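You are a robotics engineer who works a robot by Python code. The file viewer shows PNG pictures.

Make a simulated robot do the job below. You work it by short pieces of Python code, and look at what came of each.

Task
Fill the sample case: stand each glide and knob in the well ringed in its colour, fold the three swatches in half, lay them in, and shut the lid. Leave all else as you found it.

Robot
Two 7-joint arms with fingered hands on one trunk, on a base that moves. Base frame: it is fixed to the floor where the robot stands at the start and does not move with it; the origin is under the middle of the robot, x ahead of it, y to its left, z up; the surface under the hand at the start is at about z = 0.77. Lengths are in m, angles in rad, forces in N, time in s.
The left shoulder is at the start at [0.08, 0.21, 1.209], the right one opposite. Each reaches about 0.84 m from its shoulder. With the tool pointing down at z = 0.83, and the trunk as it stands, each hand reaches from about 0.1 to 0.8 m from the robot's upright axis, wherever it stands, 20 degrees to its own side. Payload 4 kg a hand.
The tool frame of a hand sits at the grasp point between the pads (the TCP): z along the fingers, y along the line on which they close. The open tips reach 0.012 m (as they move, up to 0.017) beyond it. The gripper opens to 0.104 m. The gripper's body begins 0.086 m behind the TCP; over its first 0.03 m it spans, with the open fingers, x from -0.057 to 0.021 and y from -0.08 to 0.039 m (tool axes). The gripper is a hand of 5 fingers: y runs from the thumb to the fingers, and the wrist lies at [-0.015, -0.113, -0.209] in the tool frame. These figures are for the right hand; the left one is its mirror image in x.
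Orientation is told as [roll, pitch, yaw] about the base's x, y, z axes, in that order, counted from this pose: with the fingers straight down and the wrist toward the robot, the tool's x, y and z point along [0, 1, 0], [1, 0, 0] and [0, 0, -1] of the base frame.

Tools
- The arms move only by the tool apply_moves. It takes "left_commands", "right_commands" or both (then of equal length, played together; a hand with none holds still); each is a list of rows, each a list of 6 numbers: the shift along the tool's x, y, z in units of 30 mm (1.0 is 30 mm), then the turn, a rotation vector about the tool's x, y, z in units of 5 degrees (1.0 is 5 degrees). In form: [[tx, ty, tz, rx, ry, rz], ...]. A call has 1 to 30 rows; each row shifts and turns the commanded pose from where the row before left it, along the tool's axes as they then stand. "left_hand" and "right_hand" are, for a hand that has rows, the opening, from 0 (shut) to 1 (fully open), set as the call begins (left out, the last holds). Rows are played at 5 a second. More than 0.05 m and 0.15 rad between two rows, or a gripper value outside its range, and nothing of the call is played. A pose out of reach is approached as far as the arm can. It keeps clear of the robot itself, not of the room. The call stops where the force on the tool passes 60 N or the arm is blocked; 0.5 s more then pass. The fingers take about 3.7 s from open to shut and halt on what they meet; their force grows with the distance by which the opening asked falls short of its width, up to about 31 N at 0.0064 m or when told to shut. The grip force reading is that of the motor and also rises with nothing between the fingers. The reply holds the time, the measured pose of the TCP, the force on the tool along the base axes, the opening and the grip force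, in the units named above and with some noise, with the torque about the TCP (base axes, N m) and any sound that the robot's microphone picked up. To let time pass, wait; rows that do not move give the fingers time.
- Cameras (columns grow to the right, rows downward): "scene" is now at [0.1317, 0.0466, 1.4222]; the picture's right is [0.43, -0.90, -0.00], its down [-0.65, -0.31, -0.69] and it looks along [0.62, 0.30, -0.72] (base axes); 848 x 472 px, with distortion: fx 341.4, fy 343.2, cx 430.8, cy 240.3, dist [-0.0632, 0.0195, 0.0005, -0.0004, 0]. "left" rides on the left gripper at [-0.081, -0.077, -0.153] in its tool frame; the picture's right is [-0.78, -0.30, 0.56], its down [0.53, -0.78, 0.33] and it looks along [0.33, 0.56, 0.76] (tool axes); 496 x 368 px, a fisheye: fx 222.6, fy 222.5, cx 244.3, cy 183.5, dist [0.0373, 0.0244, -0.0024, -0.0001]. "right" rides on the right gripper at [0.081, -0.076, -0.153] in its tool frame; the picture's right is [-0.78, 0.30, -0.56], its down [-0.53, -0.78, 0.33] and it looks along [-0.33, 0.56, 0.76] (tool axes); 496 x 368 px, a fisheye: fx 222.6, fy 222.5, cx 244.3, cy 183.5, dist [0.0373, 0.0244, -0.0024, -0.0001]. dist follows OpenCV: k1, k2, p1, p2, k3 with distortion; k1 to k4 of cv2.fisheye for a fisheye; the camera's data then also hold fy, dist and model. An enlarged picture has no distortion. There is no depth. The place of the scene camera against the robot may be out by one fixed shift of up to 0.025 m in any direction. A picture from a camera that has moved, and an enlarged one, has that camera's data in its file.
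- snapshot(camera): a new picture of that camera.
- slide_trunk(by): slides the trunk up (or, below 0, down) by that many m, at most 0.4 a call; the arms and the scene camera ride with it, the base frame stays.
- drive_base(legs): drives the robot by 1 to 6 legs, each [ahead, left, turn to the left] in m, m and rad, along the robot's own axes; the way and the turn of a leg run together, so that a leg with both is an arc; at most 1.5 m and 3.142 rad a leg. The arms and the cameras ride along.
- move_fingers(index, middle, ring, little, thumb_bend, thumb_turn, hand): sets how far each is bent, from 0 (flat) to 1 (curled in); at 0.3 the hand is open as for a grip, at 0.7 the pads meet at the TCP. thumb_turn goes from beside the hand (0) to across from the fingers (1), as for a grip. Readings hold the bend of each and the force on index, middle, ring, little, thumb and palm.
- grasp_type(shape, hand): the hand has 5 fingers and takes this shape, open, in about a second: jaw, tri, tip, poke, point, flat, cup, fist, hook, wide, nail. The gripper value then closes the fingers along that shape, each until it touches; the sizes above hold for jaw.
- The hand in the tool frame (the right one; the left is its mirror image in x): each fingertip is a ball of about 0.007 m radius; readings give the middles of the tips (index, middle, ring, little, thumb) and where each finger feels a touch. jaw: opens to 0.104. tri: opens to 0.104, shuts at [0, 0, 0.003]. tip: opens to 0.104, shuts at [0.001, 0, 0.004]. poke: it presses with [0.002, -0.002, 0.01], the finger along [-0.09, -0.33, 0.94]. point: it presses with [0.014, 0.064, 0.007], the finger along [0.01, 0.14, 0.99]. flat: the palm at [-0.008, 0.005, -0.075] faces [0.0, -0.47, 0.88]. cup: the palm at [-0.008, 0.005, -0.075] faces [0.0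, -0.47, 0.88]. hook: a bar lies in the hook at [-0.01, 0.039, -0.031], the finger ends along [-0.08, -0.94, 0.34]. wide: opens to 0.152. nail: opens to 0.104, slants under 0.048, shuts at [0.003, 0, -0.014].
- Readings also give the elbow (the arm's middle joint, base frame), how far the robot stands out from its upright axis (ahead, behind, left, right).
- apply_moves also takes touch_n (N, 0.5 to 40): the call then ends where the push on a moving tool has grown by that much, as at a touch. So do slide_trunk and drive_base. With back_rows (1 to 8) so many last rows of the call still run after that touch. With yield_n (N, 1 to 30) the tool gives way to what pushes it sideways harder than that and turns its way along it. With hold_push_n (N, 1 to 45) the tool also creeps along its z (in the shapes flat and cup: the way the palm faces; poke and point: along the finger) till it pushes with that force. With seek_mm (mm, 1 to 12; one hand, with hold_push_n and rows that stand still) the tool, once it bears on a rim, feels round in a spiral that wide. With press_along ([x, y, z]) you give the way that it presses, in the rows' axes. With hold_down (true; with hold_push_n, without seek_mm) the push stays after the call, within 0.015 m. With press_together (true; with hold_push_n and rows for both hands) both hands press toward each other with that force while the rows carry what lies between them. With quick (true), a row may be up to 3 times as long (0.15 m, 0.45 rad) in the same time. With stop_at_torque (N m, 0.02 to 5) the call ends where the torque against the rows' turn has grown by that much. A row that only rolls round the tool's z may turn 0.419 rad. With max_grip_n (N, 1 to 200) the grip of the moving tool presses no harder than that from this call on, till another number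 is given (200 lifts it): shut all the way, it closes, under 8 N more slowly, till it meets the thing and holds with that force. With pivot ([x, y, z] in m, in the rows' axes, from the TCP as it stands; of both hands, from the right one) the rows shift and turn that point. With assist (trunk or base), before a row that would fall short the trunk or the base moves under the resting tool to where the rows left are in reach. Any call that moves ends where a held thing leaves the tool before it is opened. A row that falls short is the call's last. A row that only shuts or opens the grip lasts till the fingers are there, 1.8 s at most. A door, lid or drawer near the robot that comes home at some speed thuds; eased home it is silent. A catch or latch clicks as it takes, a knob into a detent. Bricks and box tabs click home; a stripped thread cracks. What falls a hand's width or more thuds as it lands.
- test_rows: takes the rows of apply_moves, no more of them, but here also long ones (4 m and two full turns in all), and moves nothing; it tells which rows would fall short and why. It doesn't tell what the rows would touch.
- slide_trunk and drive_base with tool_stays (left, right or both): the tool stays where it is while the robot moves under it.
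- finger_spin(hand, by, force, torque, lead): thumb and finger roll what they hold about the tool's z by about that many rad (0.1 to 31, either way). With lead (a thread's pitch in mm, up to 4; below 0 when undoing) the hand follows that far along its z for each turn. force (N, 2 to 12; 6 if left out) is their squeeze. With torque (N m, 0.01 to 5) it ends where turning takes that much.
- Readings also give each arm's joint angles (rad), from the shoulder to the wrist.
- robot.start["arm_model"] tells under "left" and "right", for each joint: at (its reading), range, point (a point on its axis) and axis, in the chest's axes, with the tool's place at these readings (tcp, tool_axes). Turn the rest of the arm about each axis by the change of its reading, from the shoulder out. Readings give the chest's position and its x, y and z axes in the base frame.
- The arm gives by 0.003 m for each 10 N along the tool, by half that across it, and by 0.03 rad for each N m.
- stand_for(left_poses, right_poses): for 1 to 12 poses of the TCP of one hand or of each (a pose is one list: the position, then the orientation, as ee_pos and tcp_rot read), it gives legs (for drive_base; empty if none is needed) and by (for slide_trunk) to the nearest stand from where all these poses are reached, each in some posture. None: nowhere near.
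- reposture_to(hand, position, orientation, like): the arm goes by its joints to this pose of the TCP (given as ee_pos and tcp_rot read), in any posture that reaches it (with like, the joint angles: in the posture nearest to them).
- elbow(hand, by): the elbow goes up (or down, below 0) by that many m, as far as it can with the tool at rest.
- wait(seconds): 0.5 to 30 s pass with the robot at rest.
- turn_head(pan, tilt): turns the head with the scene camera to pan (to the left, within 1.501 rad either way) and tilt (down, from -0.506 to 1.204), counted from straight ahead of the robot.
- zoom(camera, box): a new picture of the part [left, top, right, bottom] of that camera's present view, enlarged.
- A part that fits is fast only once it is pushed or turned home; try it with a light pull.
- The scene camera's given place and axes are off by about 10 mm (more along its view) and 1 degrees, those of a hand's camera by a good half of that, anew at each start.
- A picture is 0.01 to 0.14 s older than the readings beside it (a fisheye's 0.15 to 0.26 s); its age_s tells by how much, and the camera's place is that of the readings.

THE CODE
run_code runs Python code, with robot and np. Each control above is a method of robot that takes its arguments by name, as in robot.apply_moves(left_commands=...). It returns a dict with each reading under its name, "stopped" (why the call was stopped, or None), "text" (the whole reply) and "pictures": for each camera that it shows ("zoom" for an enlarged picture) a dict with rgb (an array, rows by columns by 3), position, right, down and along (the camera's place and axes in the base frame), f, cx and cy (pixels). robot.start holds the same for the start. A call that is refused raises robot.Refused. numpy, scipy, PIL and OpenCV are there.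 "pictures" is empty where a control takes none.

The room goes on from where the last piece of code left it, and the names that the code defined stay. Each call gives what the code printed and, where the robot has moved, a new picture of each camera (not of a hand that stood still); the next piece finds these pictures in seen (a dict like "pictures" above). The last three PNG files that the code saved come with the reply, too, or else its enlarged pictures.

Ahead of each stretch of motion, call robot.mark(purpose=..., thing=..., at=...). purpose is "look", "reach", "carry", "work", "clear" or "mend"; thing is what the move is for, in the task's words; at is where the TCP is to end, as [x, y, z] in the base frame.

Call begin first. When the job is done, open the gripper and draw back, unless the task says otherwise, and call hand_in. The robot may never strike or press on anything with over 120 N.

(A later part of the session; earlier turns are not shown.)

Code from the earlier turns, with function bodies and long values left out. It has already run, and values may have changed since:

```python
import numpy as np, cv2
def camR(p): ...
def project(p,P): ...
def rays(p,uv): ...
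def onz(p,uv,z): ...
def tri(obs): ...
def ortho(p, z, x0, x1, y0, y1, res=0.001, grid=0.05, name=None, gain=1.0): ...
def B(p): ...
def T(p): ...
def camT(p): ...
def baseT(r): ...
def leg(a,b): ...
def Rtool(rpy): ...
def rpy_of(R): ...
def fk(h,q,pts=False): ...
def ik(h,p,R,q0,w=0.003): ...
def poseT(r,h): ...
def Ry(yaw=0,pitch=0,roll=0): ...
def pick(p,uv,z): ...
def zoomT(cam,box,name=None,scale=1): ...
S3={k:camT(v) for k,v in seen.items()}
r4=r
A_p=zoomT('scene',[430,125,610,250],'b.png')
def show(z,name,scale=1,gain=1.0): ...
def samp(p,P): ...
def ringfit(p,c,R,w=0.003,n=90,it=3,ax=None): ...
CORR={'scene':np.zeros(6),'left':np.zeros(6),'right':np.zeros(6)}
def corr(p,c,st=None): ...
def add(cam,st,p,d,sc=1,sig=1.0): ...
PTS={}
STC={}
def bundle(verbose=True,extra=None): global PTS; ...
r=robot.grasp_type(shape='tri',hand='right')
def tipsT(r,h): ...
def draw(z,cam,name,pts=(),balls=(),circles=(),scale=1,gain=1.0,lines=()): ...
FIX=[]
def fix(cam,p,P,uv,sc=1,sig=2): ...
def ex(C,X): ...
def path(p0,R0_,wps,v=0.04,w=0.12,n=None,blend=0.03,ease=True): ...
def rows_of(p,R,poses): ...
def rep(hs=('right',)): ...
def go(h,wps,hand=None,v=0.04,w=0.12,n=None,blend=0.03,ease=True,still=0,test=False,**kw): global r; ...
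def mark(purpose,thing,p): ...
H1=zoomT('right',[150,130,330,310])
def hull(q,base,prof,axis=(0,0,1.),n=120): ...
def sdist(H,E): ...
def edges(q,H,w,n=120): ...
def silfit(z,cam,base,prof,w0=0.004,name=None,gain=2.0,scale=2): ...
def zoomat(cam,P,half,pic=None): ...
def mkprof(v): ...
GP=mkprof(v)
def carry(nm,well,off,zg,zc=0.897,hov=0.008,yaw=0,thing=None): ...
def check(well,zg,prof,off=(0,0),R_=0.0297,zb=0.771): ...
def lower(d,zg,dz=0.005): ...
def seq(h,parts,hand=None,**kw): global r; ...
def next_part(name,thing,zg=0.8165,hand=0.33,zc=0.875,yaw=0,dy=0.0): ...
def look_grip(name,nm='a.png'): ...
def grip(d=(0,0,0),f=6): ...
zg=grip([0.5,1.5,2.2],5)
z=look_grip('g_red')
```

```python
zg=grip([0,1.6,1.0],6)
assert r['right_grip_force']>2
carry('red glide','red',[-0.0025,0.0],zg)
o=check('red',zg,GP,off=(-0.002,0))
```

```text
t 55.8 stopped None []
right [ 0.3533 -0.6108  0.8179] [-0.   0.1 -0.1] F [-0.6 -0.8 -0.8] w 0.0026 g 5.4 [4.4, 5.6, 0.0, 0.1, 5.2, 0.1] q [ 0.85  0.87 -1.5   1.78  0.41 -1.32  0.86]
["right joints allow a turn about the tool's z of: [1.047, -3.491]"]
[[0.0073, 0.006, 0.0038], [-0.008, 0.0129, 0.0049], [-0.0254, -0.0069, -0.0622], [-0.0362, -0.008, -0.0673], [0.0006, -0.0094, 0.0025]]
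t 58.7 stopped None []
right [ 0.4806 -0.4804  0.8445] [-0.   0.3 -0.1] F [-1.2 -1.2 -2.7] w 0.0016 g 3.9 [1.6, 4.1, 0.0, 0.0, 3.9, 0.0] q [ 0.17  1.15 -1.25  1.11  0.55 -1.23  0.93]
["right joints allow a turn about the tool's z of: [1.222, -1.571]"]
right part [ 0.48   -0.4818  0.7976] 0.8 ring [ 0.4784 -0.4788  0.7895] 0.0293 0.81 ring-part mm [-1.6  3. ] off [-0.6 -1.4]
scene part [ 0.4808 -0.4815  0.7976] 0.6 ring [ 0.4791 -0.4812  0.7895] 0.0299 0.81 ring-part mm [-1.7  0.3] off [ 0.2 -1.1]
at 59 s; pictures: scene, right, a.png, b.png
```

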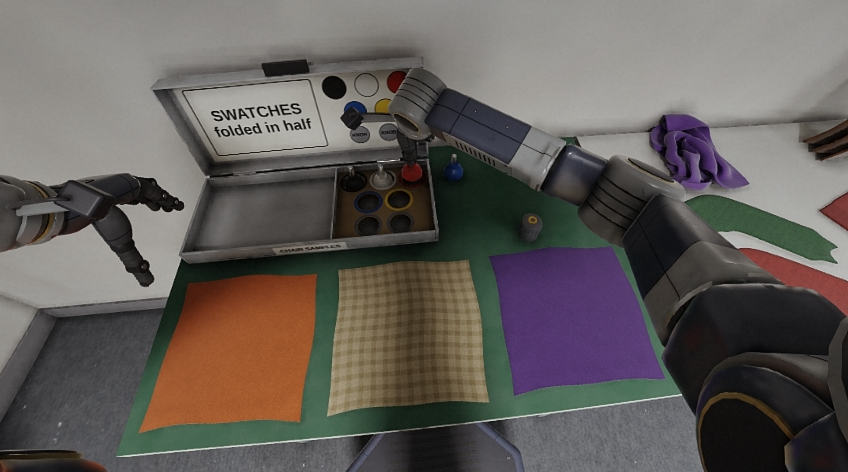

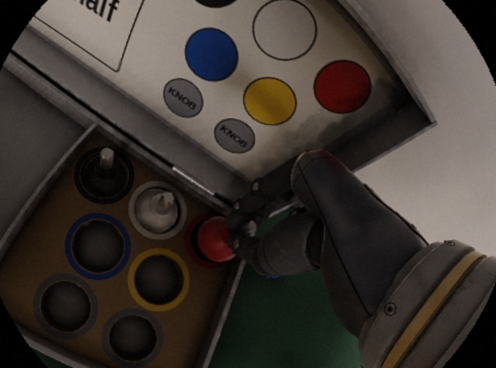

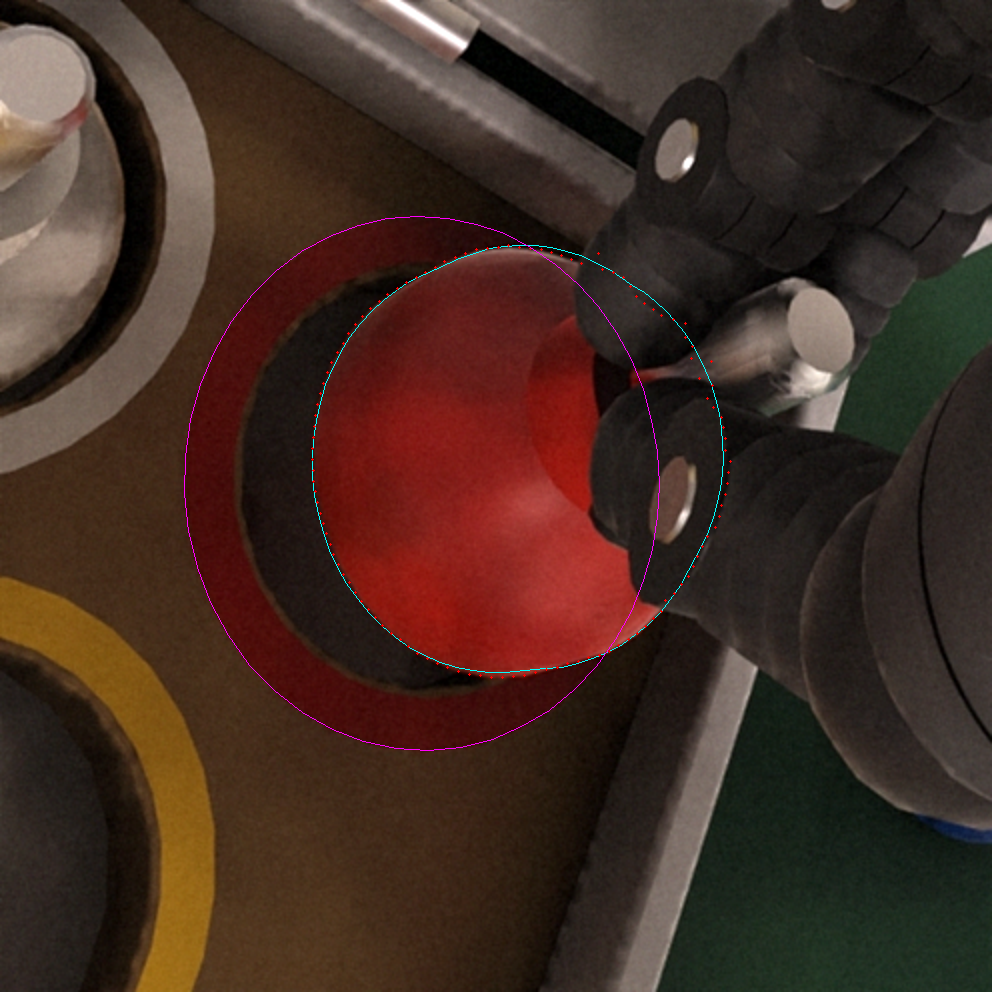

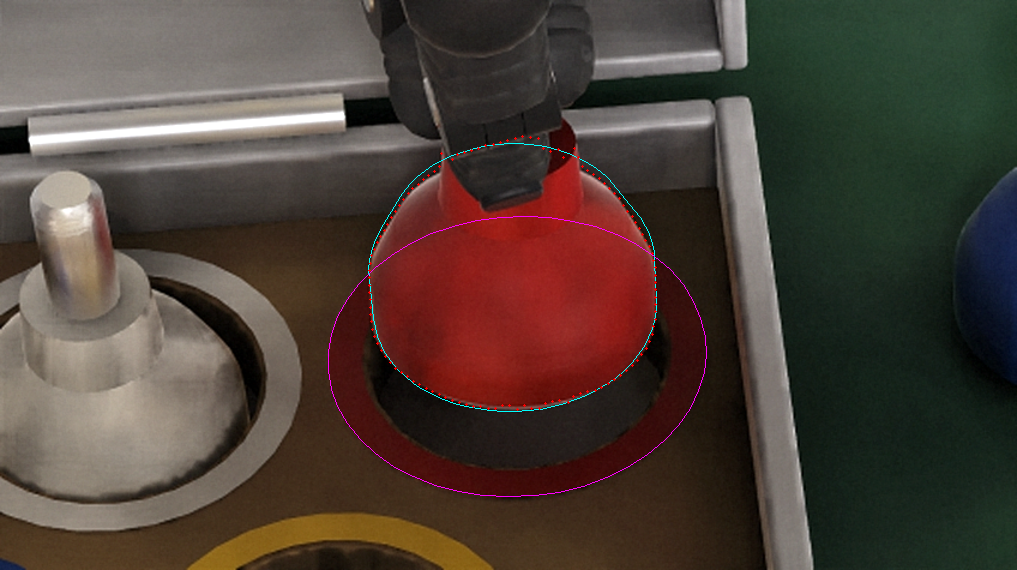

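```python
lower([-0.6,1.0],zg,0.006)
z=zoomat('right',PTS['w_red']+[0,0,0.01],0.05); show(z,'a.png',1.3,1.8)
```

```text
t 60.0 stopped None []
right [ 0.4803 -0.479   0.8257] [ 0.1  0.2 -0. ] F [-0.5  0.6  0.3] w 0.0018 g 4.8 [1.5, 5.4, 0.0, 0.0, 4.5, 0.0] q [ 0.16  1.11 -1.26  1.09  0.52 -1.19  0.94]
["right joints allow a turn about the tool's z of: [1.222, -1.571]"]
at 60 s; pictures: scene, right, a.png
```

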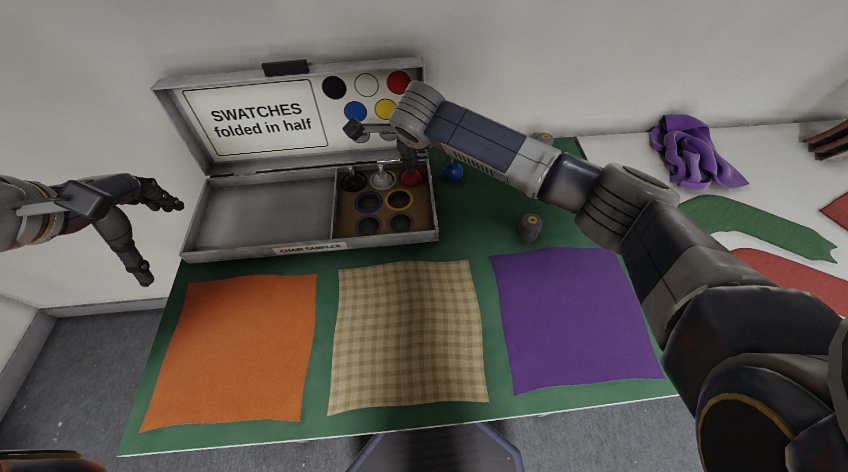

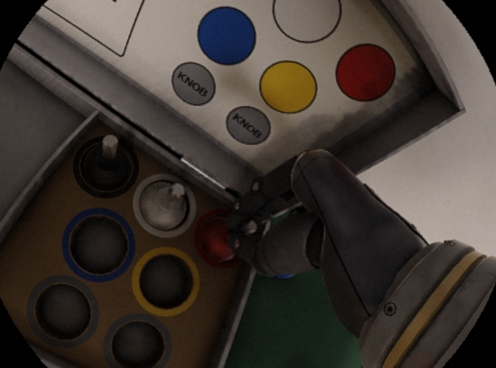

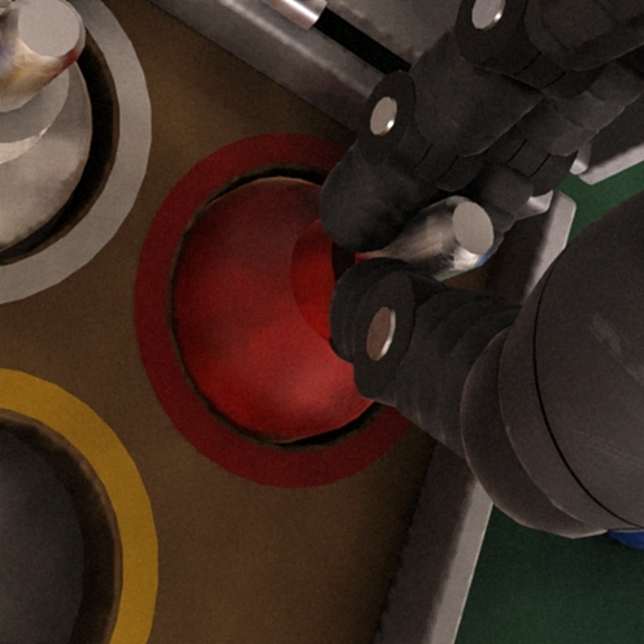

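```python
p,R=poseT(r,'right'); g=PTS['g_blue']; t=np.array([g[0]+0.001,g[1]+0.0015,0.8185])
mark('reach','blue glide',t)
seq('right',[3,dict(wps=[([p[0],p[1],0.862],None),([0.455,-0.505,0.872],Ry(0)),([0.46,t[1],0.872],None),([t[0],t[1],0.86],None),(t,None)],v=0.03,blend=0.018),1],hand=0.30)
z=look_grip('g_blue')
```

```text
t 63.9 stopped None []
right [ 0.4967 -0.5741  0.8165] [ 0.  -0.2 -0.1] F [-0.6 -2.  -1.4] w 0.0328 g 0.0 [0.0, 0.0, 0.0, 0.0, 0.1, 0.0] q [ 0.39  1.08 -1.28  1.13  0.58 -1.09  0.76]
["right joints allow a turn about the tool's z of: [1.396, -1.396]"]
at 64 s; pictures: scene, right, a.png
```

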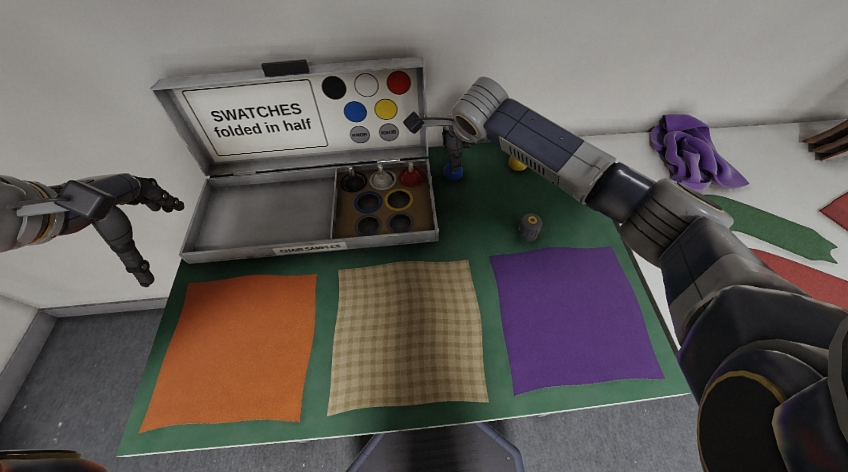

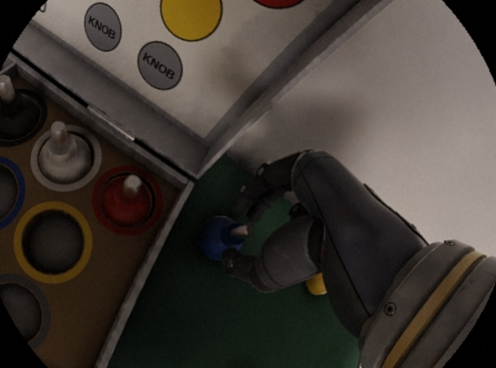

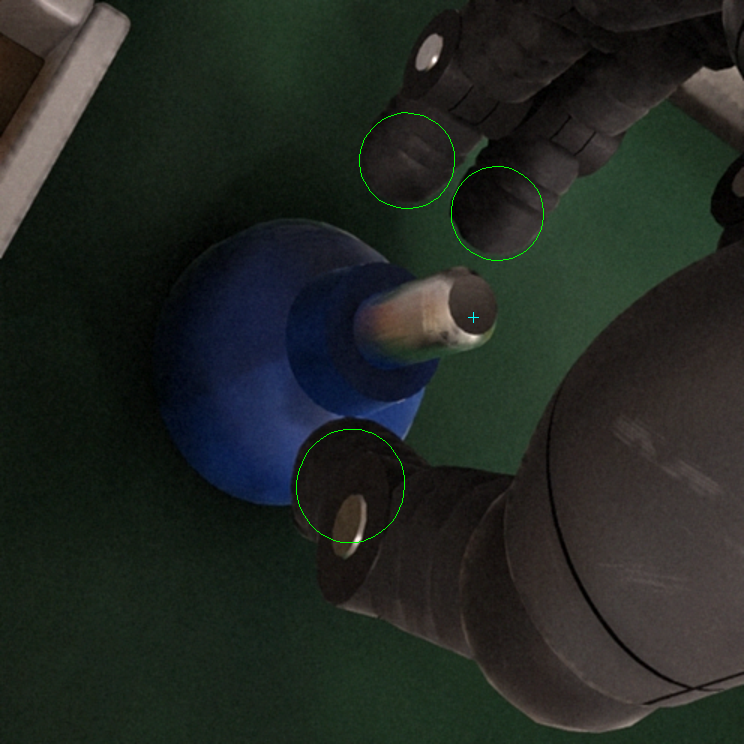

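```python
def carry(nm,well,off,zg,zc=0.897,hov=0.008,yaw=0,back=0.0):
    p,R=poseT(r,'right'); w=PTS['w_'+well]; t=np.array([w[0]-off[0],w[1]-off[1],0])
    mark('carry',nm,t+[0,0,zg+0.006])
    go('right',[([p[0]-back,p[1],zc],None),(t+[0,0,zc],Ry(yaw)),(t+[0,0,0.7895+(zg-0.770)+hov],None)],v=0.035,blend=0.025,still=1)
zg=grip([0,0,0],6)
assert r['right_grip_force']>2
carry('blue glide','blue',[-0.001,0.0],zg,back=0.02)
o=check('blue',zg,GP,off=(-0.001,0))
def fuse(o,hp=None):
    p=poseT(r,'right')[0]; ds=[]
    cs={'right':np.array([-0.38,0.40])}
    b=o['scene'][0]; c=np.array([-0.036,-0.467,1.349]); cs['scene']=(c-b)[:2]/(c[2]-b[2])
    e={k:(o[k][1]-o[k][0])[:2]*1e3 for k in o}
    a=cs['right']-cs['scene']; dz=(a@(e['right']-e['scene']))/(a@a+0.15)
    d=0.45*(e['right']-cs['right']*dz)+0.55*(e['scene']-cs['scene']*dz); print('dz',round(dz,1),'d',d.round(1)); return d
d=fuse(o)
```

```text
t 66.7 stopped None []
right [ 0.4969 -0.5738  0.8172] [ 0.  -0.3 -0. ] F [-0.5 -1.6 -0.2] w 0.0066 g 5.4 [1.0, 3.4, 0.0, 0.0, 3.8, 0.0] q [ 0.39  1.08 -1.28  1.13  0.57 -1.1   0.76]
["right joints allow a turn about the tool's z of: [1.396, -1.396]"]
[[0.0074, 0.0062, 0.0026], [-0.0095, 0.0093, 0.0047], [-0.0256, -0.0062, -0.0631], [-0.0357, -0.0058, -0.0683], [0.0, -0.0138, 0.0038]]
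t 69.7 stopped None []
right [ 0.4209 -0.3833  0.8441] [-0.1  0.2  0.5] F [-1.1 -0.3 -1.2] w 0.0056 g 5.5 [1.5, 3.2, 0.0, 0.1, 4.1, 0.0] q [-0.04  1.14 -1.28  1.16  0.48 -1.36  1.15]
["right joints allow a turn about the tool's z of: [1.222, -1.92]"]
right part [ 0.4186 -0.3849  0.7979] 0.75 ring [ 0.4217 -0.3837  0.7894] 0.03 0.84 ring-part mm [3.  1.3] off [-2.3 -1.6]
scene part [ 0.4187 -0.3844  0.7979] 0.81 ring [ 0.4207 -0.3839  0.7894] 0.0299 0.86 ring-part mm [2.  0.5] off [-2.2 -1.1]
dz 1.3 d [3.3 0.7]
at 70 s; pictures: scene, right, a.png, b.png
```

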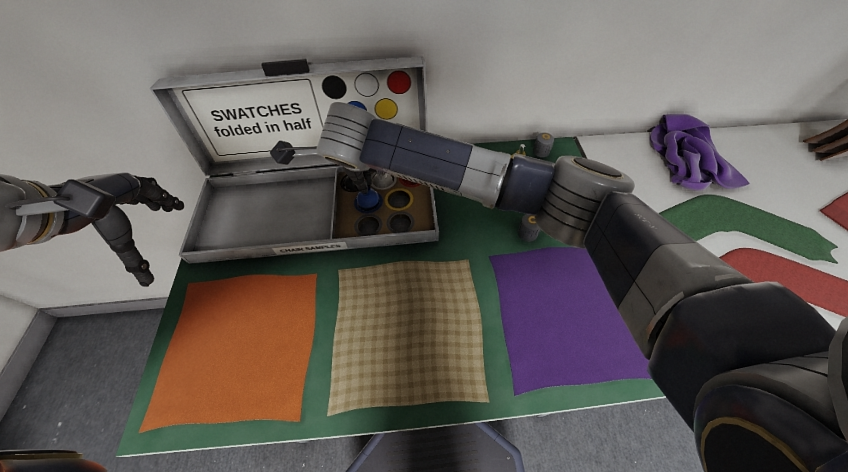

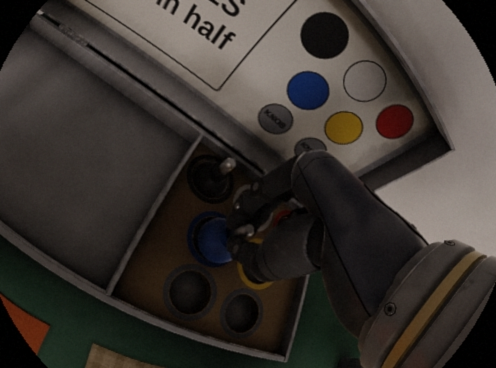

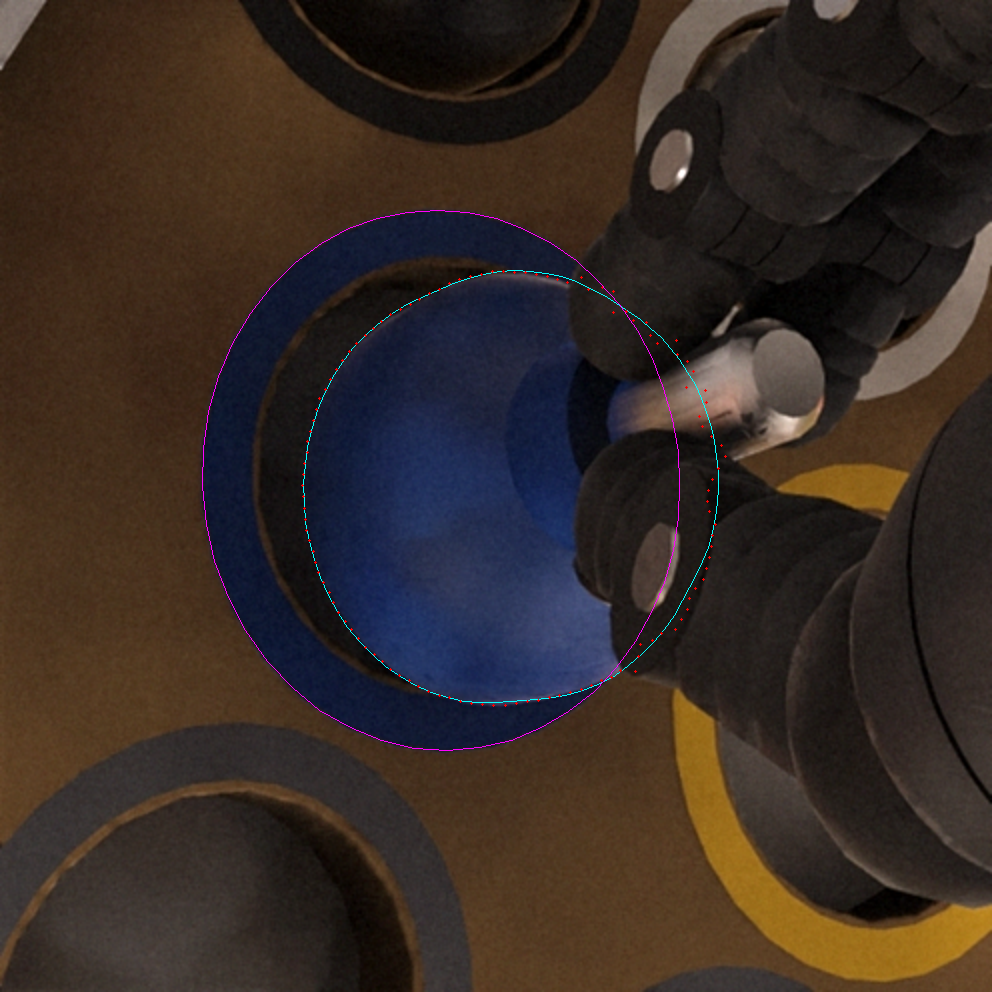

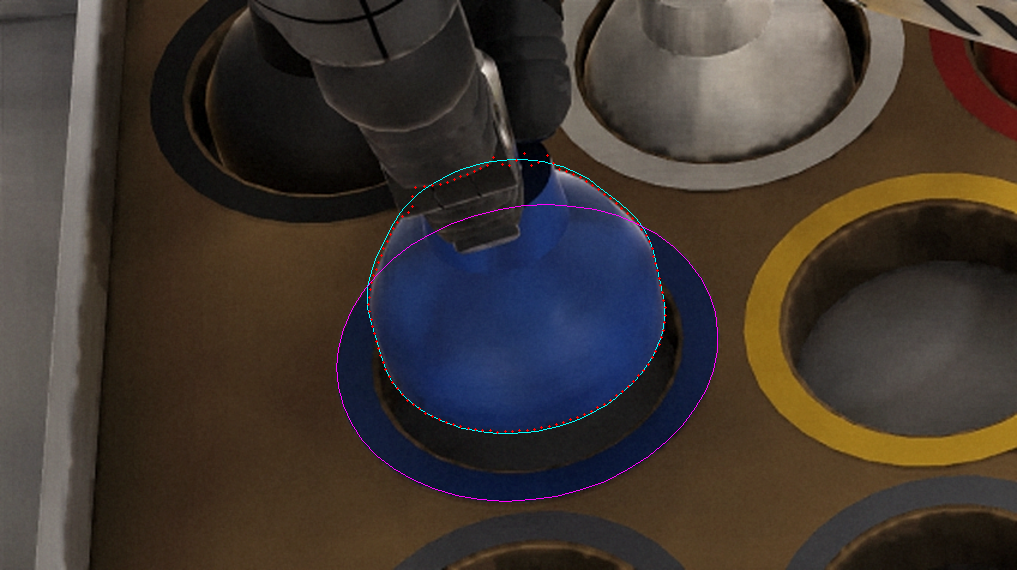

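```python
lower([3.0,0.7],zg,0.006)
z=zoomat('right',PTS['w_blue']+[0,0,0.01],0.05); show(z,'a.png',1.3,1.8)
```

```text
t 70.9 stopped None []
right [ 0.4234 -0.3825  0.8237] [0.  0.2 0.5] F [-0.9  0.7  0. ] w 0.006 g 5.6 [1.3, 3.2, 0.0, 0.0, 4.6, 0.0] q [-0.06  1.11 -1.29  1.12  0.46 -1.31  1.16]
["right joints allow a turn about the tool's z of: [1.047, -1.92]"]
at 71 s; pictures: scene, right, a.png
```

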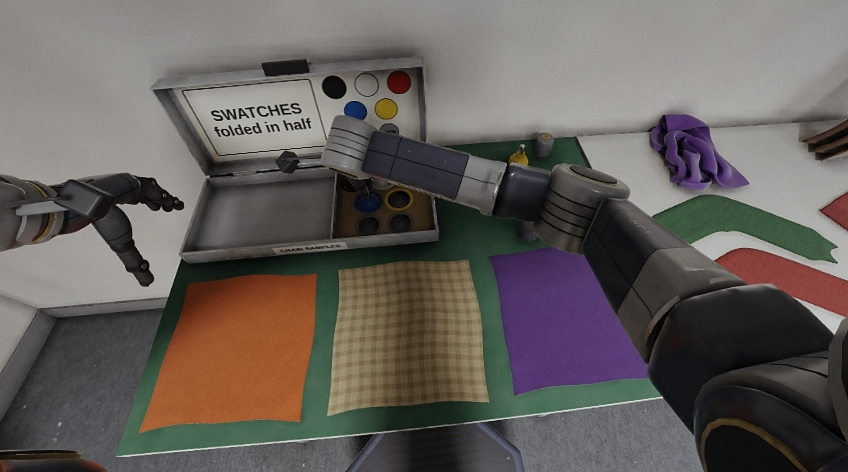

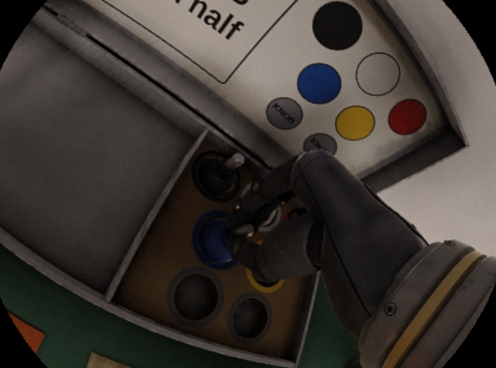

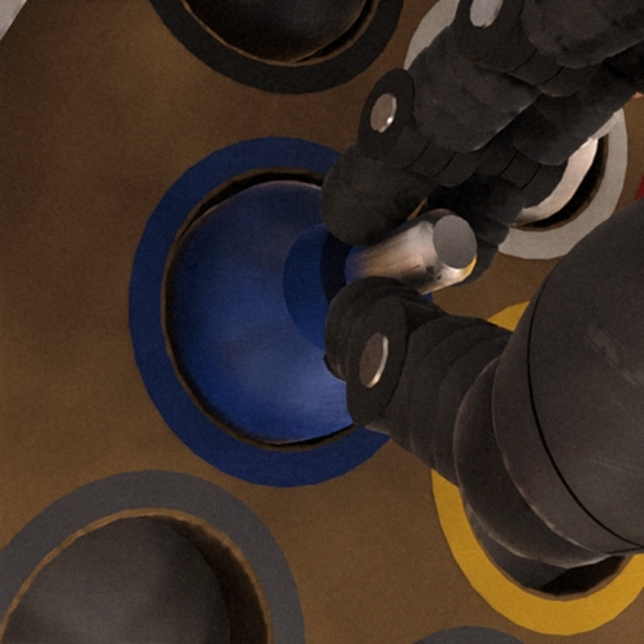

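```python
PTS['g_yellow']=PTS['g_yellow']+[0,0.001,0]
next_part('g_yellow','yellow glide',zg=0.8175,hand=0.30,dy=-0.001)
z=look_grip('g_yellow')
zk=zoomat('right',PTS['k_far'],0.07); show(zk,'b.png',1.5,1.6)
```

```text
t 76.1 stopped None []
right [ 0.5054 -0.7302  0.8164] [-0.  -0.2 -0.4] F [ 1.  -1.6 -0.6] w 0.0314 g 0.0 [0.0, 0.0, 0.0, 0.1, 0.1, 0.0] q [ 0.69  1.07 -1.24  1.09  0.76 -0.99  0.37]
["right joints allow a turn about the tool's z of: [1.571, -1.222]"]
at 76 s; pictures: scene, right, a.png, b.png
```

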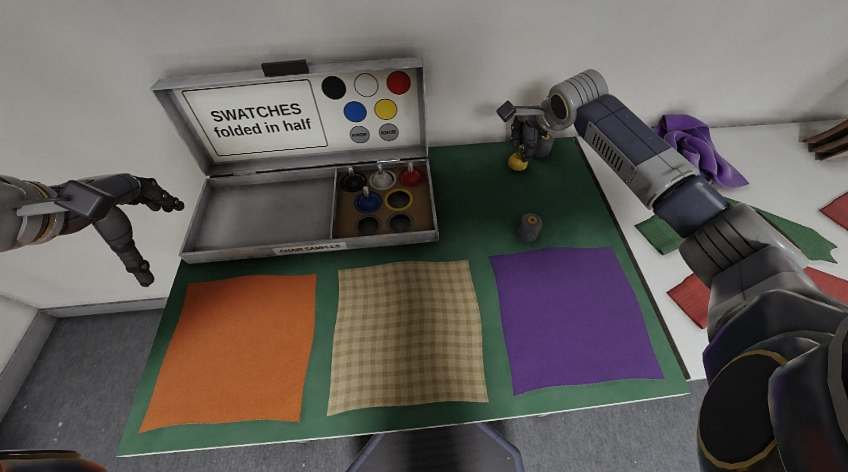

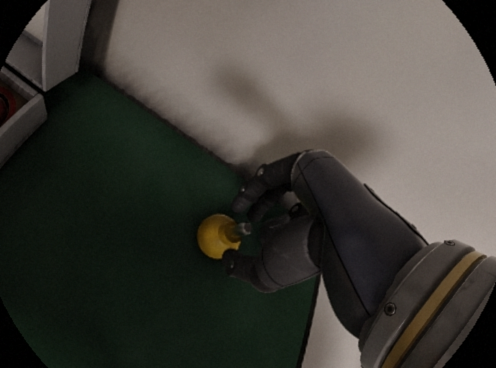

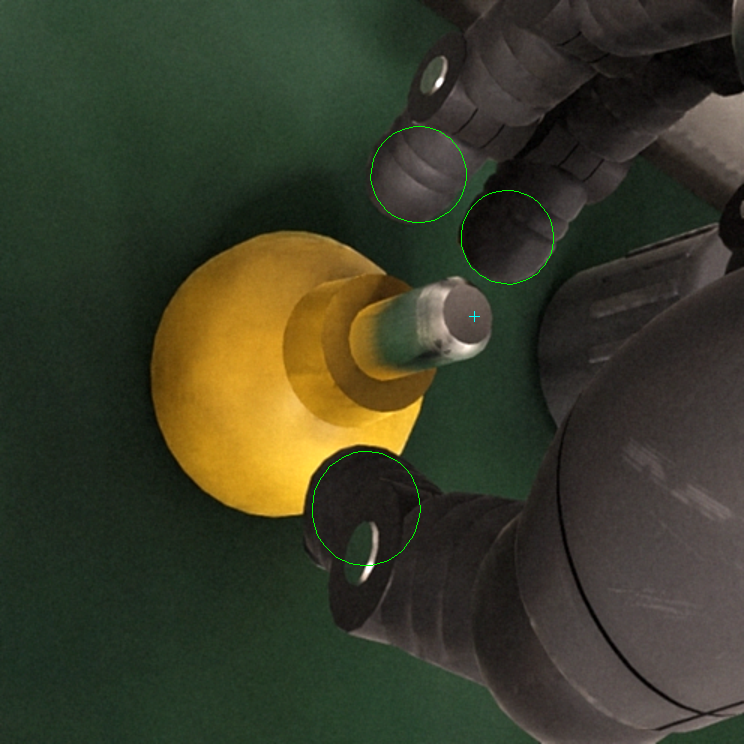

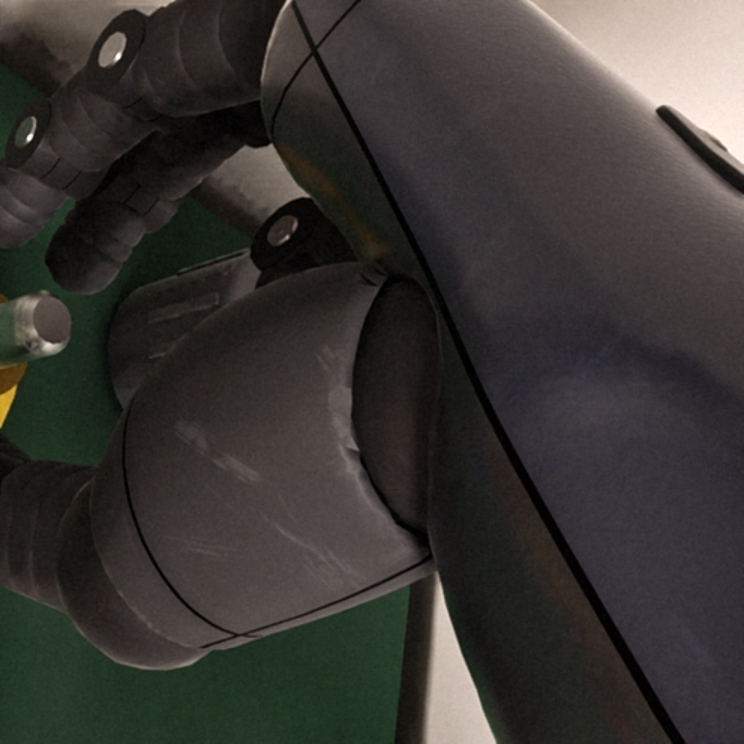

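```python
zg=grip([0.5,1.2,0.8],6)
assert r['right_grip_force']>2
carry('yellow glide','yellow',[-0.0025,-0.001],zg,back=0.01)
o=check('yellow',zg,GP,off=(-0.002,-0.001)); d=fuse(o)
```

```text
t 78.2 stopped None []
right [ 0.5059 -0.7289  0.817 ] [-0.  -0.3 -0.5] F [ 1.4 -1.4 -0.6] w 0.006 g 4.6 [1.1, 3.0, 0.1, 0.0, 3.6, 0.1] q [ 0.68  1.07 -1.23  1.09  0.75 -0.99  0.38]
["right joints allow a turn about the tool's z of: [1.571, -1.222]"]
[[0.0094, 0.007, 0.0023], [-0.0095, 0.0107, 0.0045], [-0.0251, -0.0069, -0.0615], [-0.0358, -0.0073, -0.0672], [0.0, -0.0123, 0.0028]]
t 82.5 stopped None []
right [ 0.4218 -0.4462  0.8463] [0.3 0.1 0.4] F [-2.2 -1.  -3. ] w 0.0047 g 5.3 [2.4, 1.9, 0.0, 0.1, 4.2, 0.0] q [ 0.17  1.11 -1.32  1.32  0.5  -1.36  1.09]
["right joints allow a turn about the tool's z of: [1.571, -2.094]"]
right part [ 0.4206 -0.447   0.8003] 0.72 ring [ 0.4207 -0.4482  0.7894] 0.0302 0.79 ring-part mm [ 0.1 -1.2] off [-1.3 -0.7]
scene part [ 0.4207 -0.4467  0.8003] 0.68 ring [ 0.42   -0.4479  0.7894] 0.03 0.82 ring-part mm [-0.7 -1.2] off [-1.1 -0.5]
dz 0.7 d [ 0.1 -1.3]
at 83 s; pictures: scene, right, a.png, b.png
```

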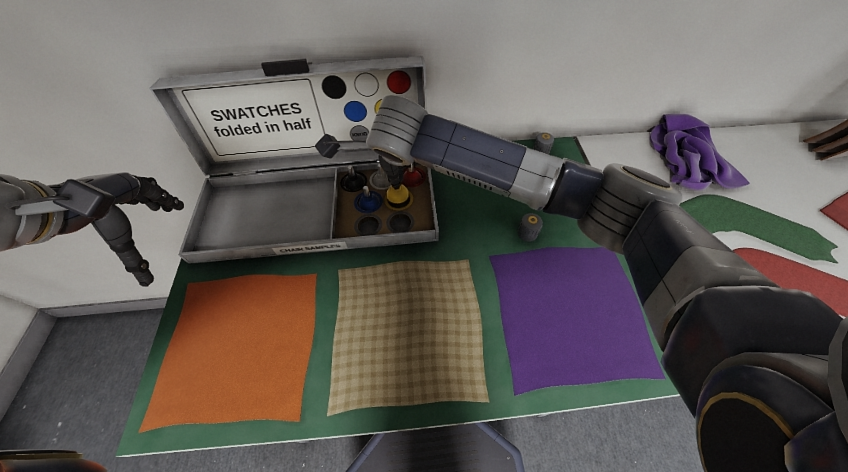

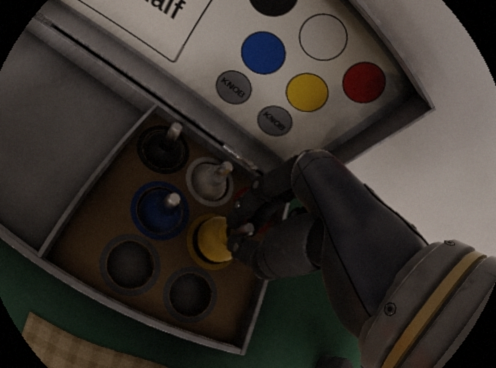

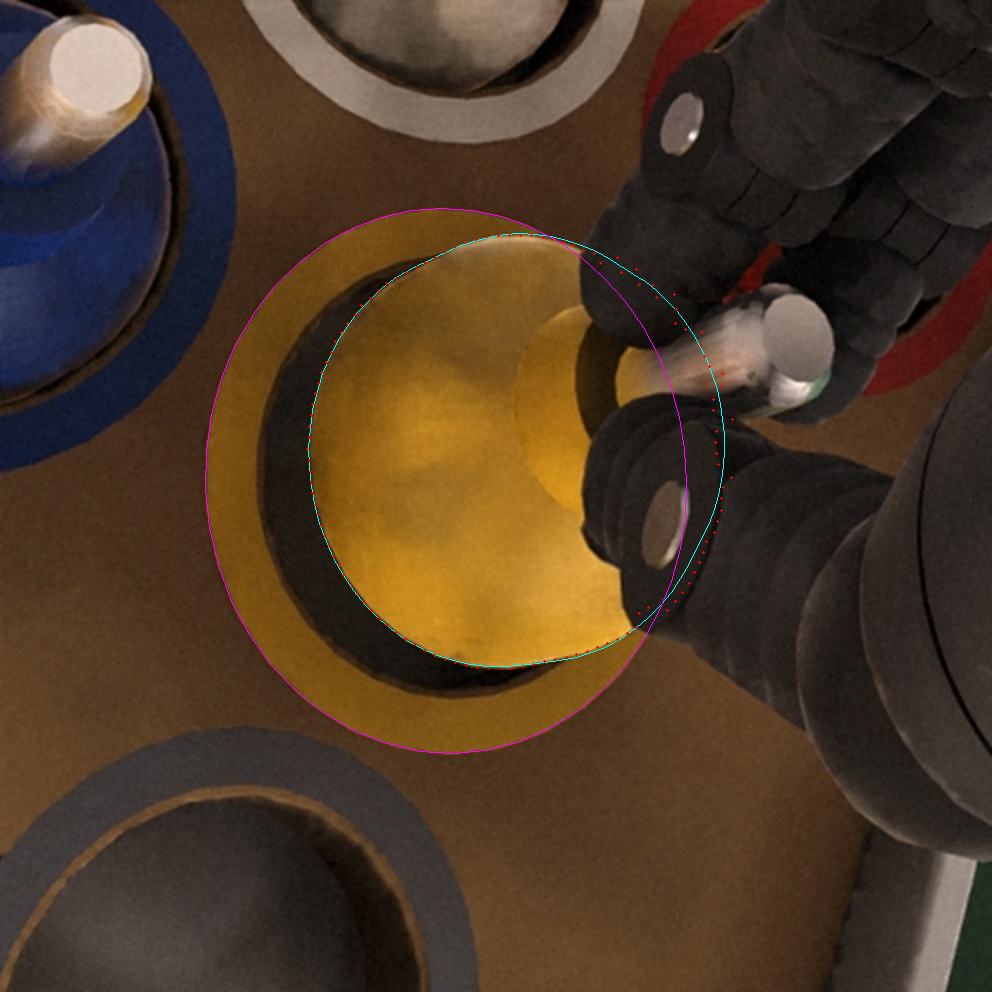

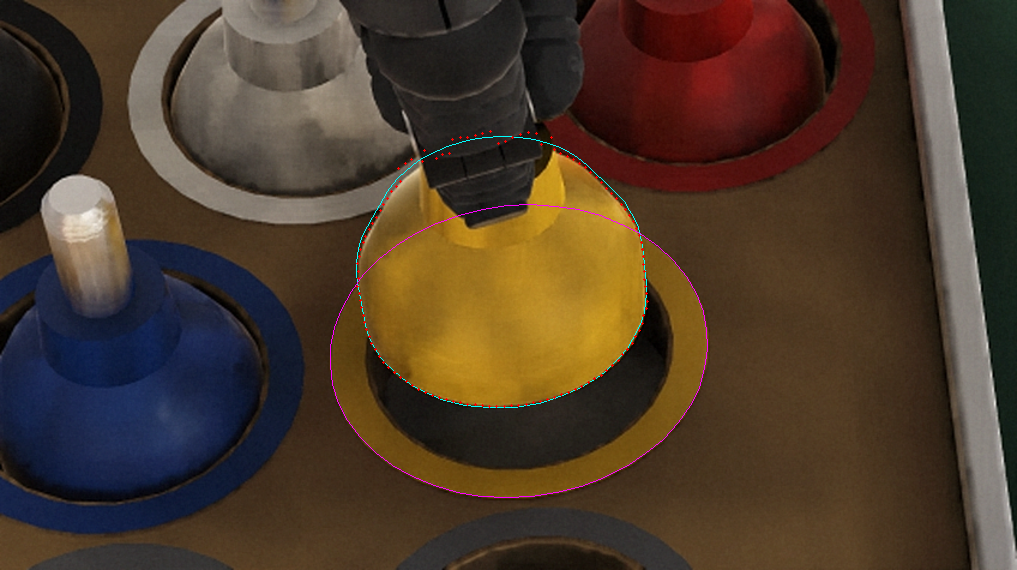

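```python
lower([0,-1.3],zg,0.006)
z=zoomat('right',PTS['w_yellow']+[0,0,0.01],0.05); show(z,'a.png',1.3,1.8)
def intool(z,cam,uv,p,R,x):
    q=corr(z,CORR[cam]); d=rays(q,uv)@R; o=(q['position']-p)@R
    return o+d*((x-o[0])/d[:,0])[:,None]
print('open .36: DIP,PIP',intool(H1,'right',np.array([[521,295],[605,216],[768,404]])/2,np.array([0.4268,-0.7567,0.8629]),Ry(0),0.017))
zz0=FIX[0][1]
print('open 1: DIP,PIP',intool(zz0,'right',np.array([[334,181],[387,162]])/2,*poseT(r4,'right'),0.015))
qs=corr(A_p,CORR['scene']); print('back edge',onz(qs,[[100,88],[400,66],[615,50]],0.77))
qs=corr(H1,CORR['right']); print('back edge',onz(qs,np.array([[352,2],[450,80],[570,172]])/2,0.77))
print('wall line',onz(qs,np.array([[372,2],[470,72],[590,170]])/2,0.77))
qs=corr(S3['scene'],CORR['scene'],STC[1]); print('skirting foot',onz(qs,[[110,292],[240,281]],0.0))
zs=zoomat('scene',PTS['k_far'],0.06); show(zs,'b.png',1.3,1.5)
```

```text
t 83.9 stopped None []
right [ 0.4208 -0.4478  0.8243] [0.4 0.1 0.4] F [-0.9 -1.8 -1.1] w 0.0015 g 6.1 [2.9, 2.7, 0.0, 0.0, 6.1, 0.0] q [ 0.17  1.07 -1.34  1.31  0.46 -1.31  1.1 ]
["right joints allow a turn about the tool's z of: [1.396, -2.094]"]
open .36: DIP,PIP [[ 0.017   0.0334 -0.0097]
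 [ 0.017   0.0419 -0.0309]
 [ 0.017  -0.0099 -0.08  ]]
open 1: DIP,PIP [[ 0.015   0.055  -0.0103]
 [ 0.015   0.0495 -0.0317]]
back edge [[ 0.5923 -0.5476  0.77  ]
 [ 0.5882 -0.7467  0.77  ]
 [ 0.5855 -0.8923  0.77  ]]
back edge [[ 0.5887 -0.6979  0.77  ]
 [ 0.587  -0.7365  0.77  ]
 [ 0.586  -0.7875  0.77  ]]
wall line [[ 0.5938 -0.7031  0.77  ]
 [ 0.5951 -0.7413  0.77  ]
 [ 0.5923 -0.7943  0.77  ]]
skirting foot [[0.6213 1.0677 0.    ]
 [0.5928 0.4538 0.    ]]
at 84 s; pictures: scene, right, a.png, b.png
```

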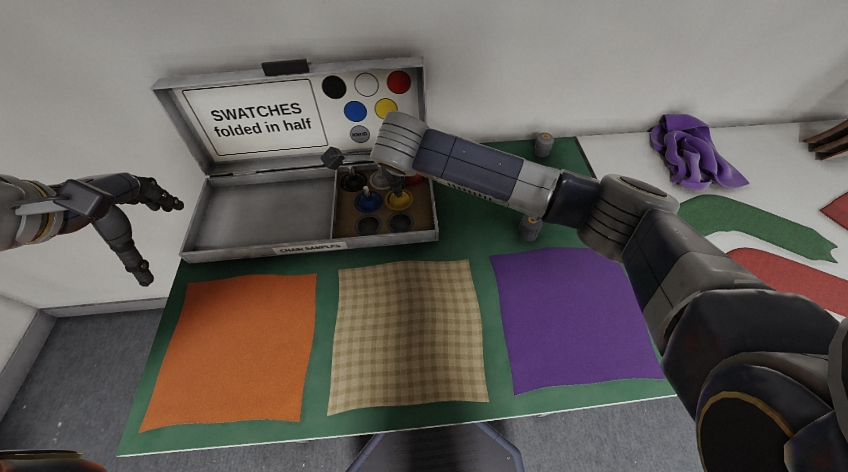

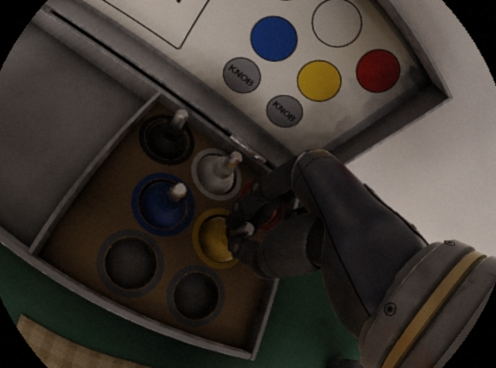

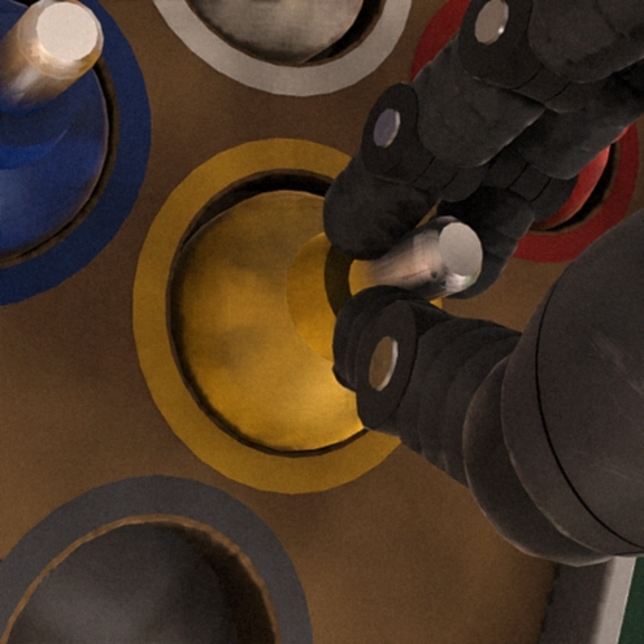

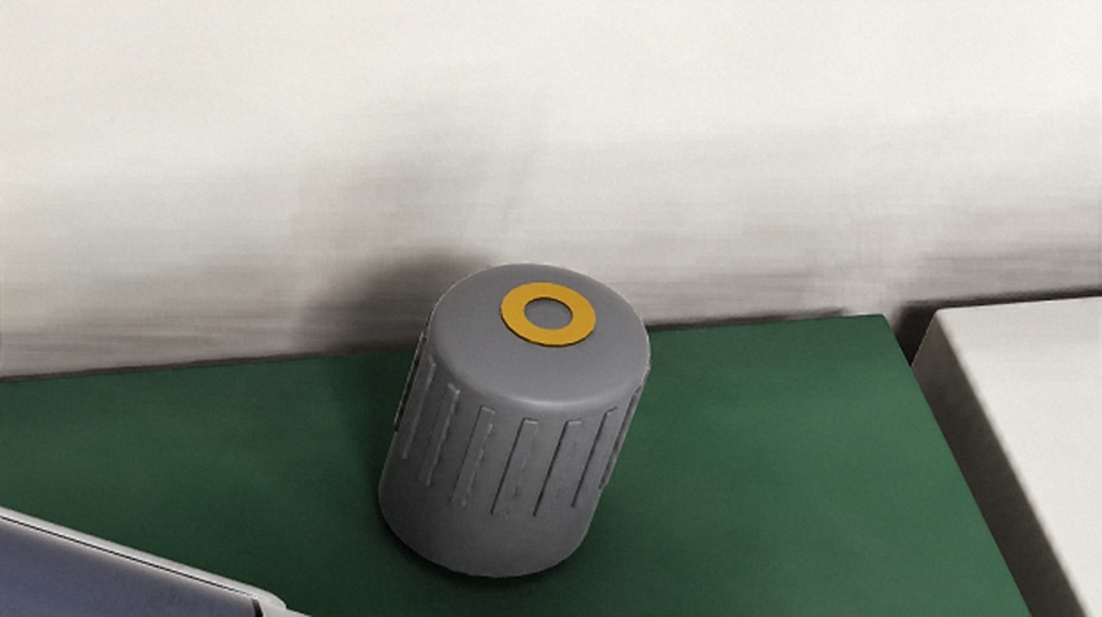

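```python
p,R=poseT(r,'right'); g=PTS['k_far']
mark('reach','far knob',[g[0],g[1],0.813])
seq('right',[3,dict(wps=[([p[0],p[1],0.878],None),([0.45,-0.62,0.878],Ry(-22)),([g[0]-0.012,g[1],0.872],Ry(-50)),([g[0]-0.001,g[1],0.843],None)],v=0.038,blend=0.022),1],hand=0.52)
print(r['right_fingertips'])
K1=zoomat('right',g,0.06); q=corr(K1,CORR['right']); print(ringfit(q,g,0.0085,0.002))
draw(K1,'right','a.png',balls=[(t,0.007) for t in tipsT(r,'right')[[0,1,4]]],pts=[g],circles=[(g,0.02)],scale=1.5,gain=1.8)
zs=zoomat('scene',g+[0,0,0.02],0.07); show(zs,'b.png',1.2,1.5)
```

```text
t 89.5 stopped None []
right [ 0.5386 -0.7977  0.8432] [ -0.5   0.  -50.1] F [-0.3 -2.1 -2.3] w 0.054 g 0.0 [0.0, 0.0, 0.1, 0.1, 0.1, 0.0] q [ 0.43  1.23 -1.17  0.73  0.45 -1.29  1.18]
["right joints allow a turn about the tool's z of: [0.524, -1.571]"]
[[0.0089, 0.0334, 0.004], [-0.0088, 0.0353, 0.0033], [-0.0255, -0.0071, -0.0552], [-0.0375, -0.0082, -0.062], [0.0002, -0.0349, 0.0027]]
(array([ 0.5401, -0.7981,  0.8193]), np.float64(0.009660444109616001), 0.0004449417211372115, 0.5888888888888889)
at 89 s; pictures: scene, right, a.png, b.png
```

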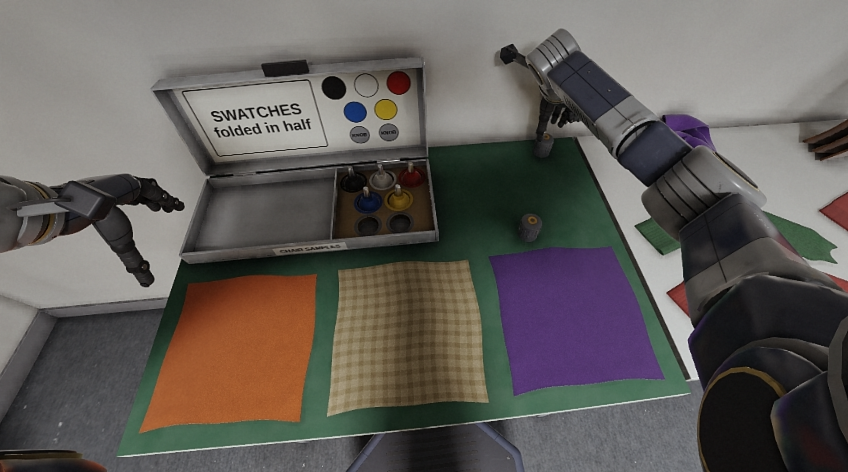

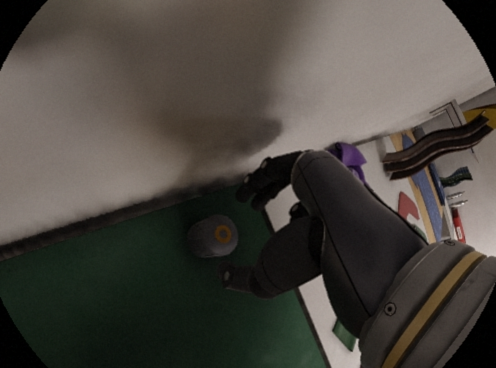

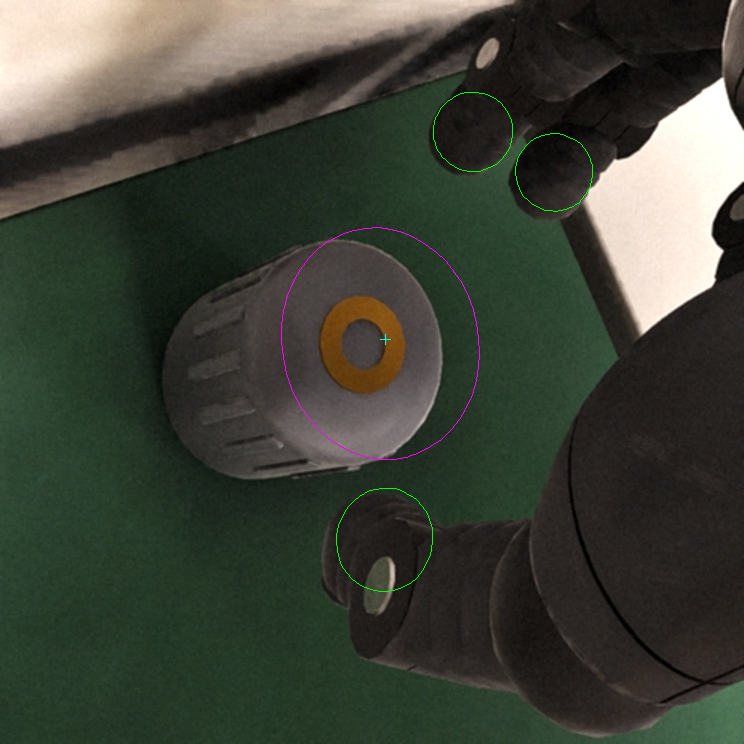

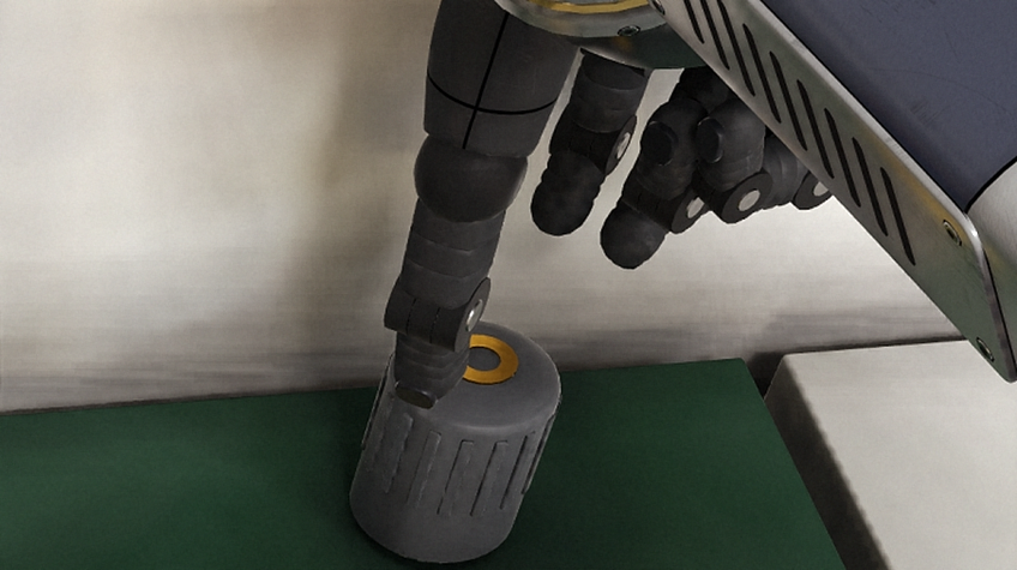

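```python
add('right',0,K1,{'k_far':[363,344]},1.5,0.5)
bundle(False,extra=ex); print(PTS['k_far'],PTS['k_near'],PTS['w_k1'],PTS['w_k2'],CORR)
g=PTS['k_far']; print(project(corr(K1,CORR['right']),g)*1.5)
KP=[(0.0185,0.0),(0.020,0.002),(0.020,g[2]-0.771-0.004),(0.017,g[2]-0.771)]
print(silfit(K1,'right',[g[0],g[1],0.771],KP,name='a.png',scale=1.5))
print(silfit(zs,'scene',[g[0],g[1],0.771],KP,name='b.png',scale=1.2))
```

```text
[ 0.541  -0.7936  0.8179] [ 0.3142 -0.6994  0.818 ] [ 0.3615 -0.3824  0.7885] [ 0.3604 -0.4464  0.7886] {'scene': array([ 0.0014,  0.0087, -0.0025,  0.0008, -0.0027,  0.0156]), 'left': array([ 0.0059,  0.0021, -0.005 , -0.0106,  0.003 , -0.0041]), 'right': array([ 0.0038, -0.0052,  0.0017, -0.0064, -0.0024,  0.0006])}
[[363.7898 343.662 ]]
(array([ 0.541 , -0.7938,  0.771 ]), 0.575)
(array([ 0.54  , -0.7964,  0.771 ]), 0.5833333333333334)
at 89 s; pictures: a.png, b.png
```

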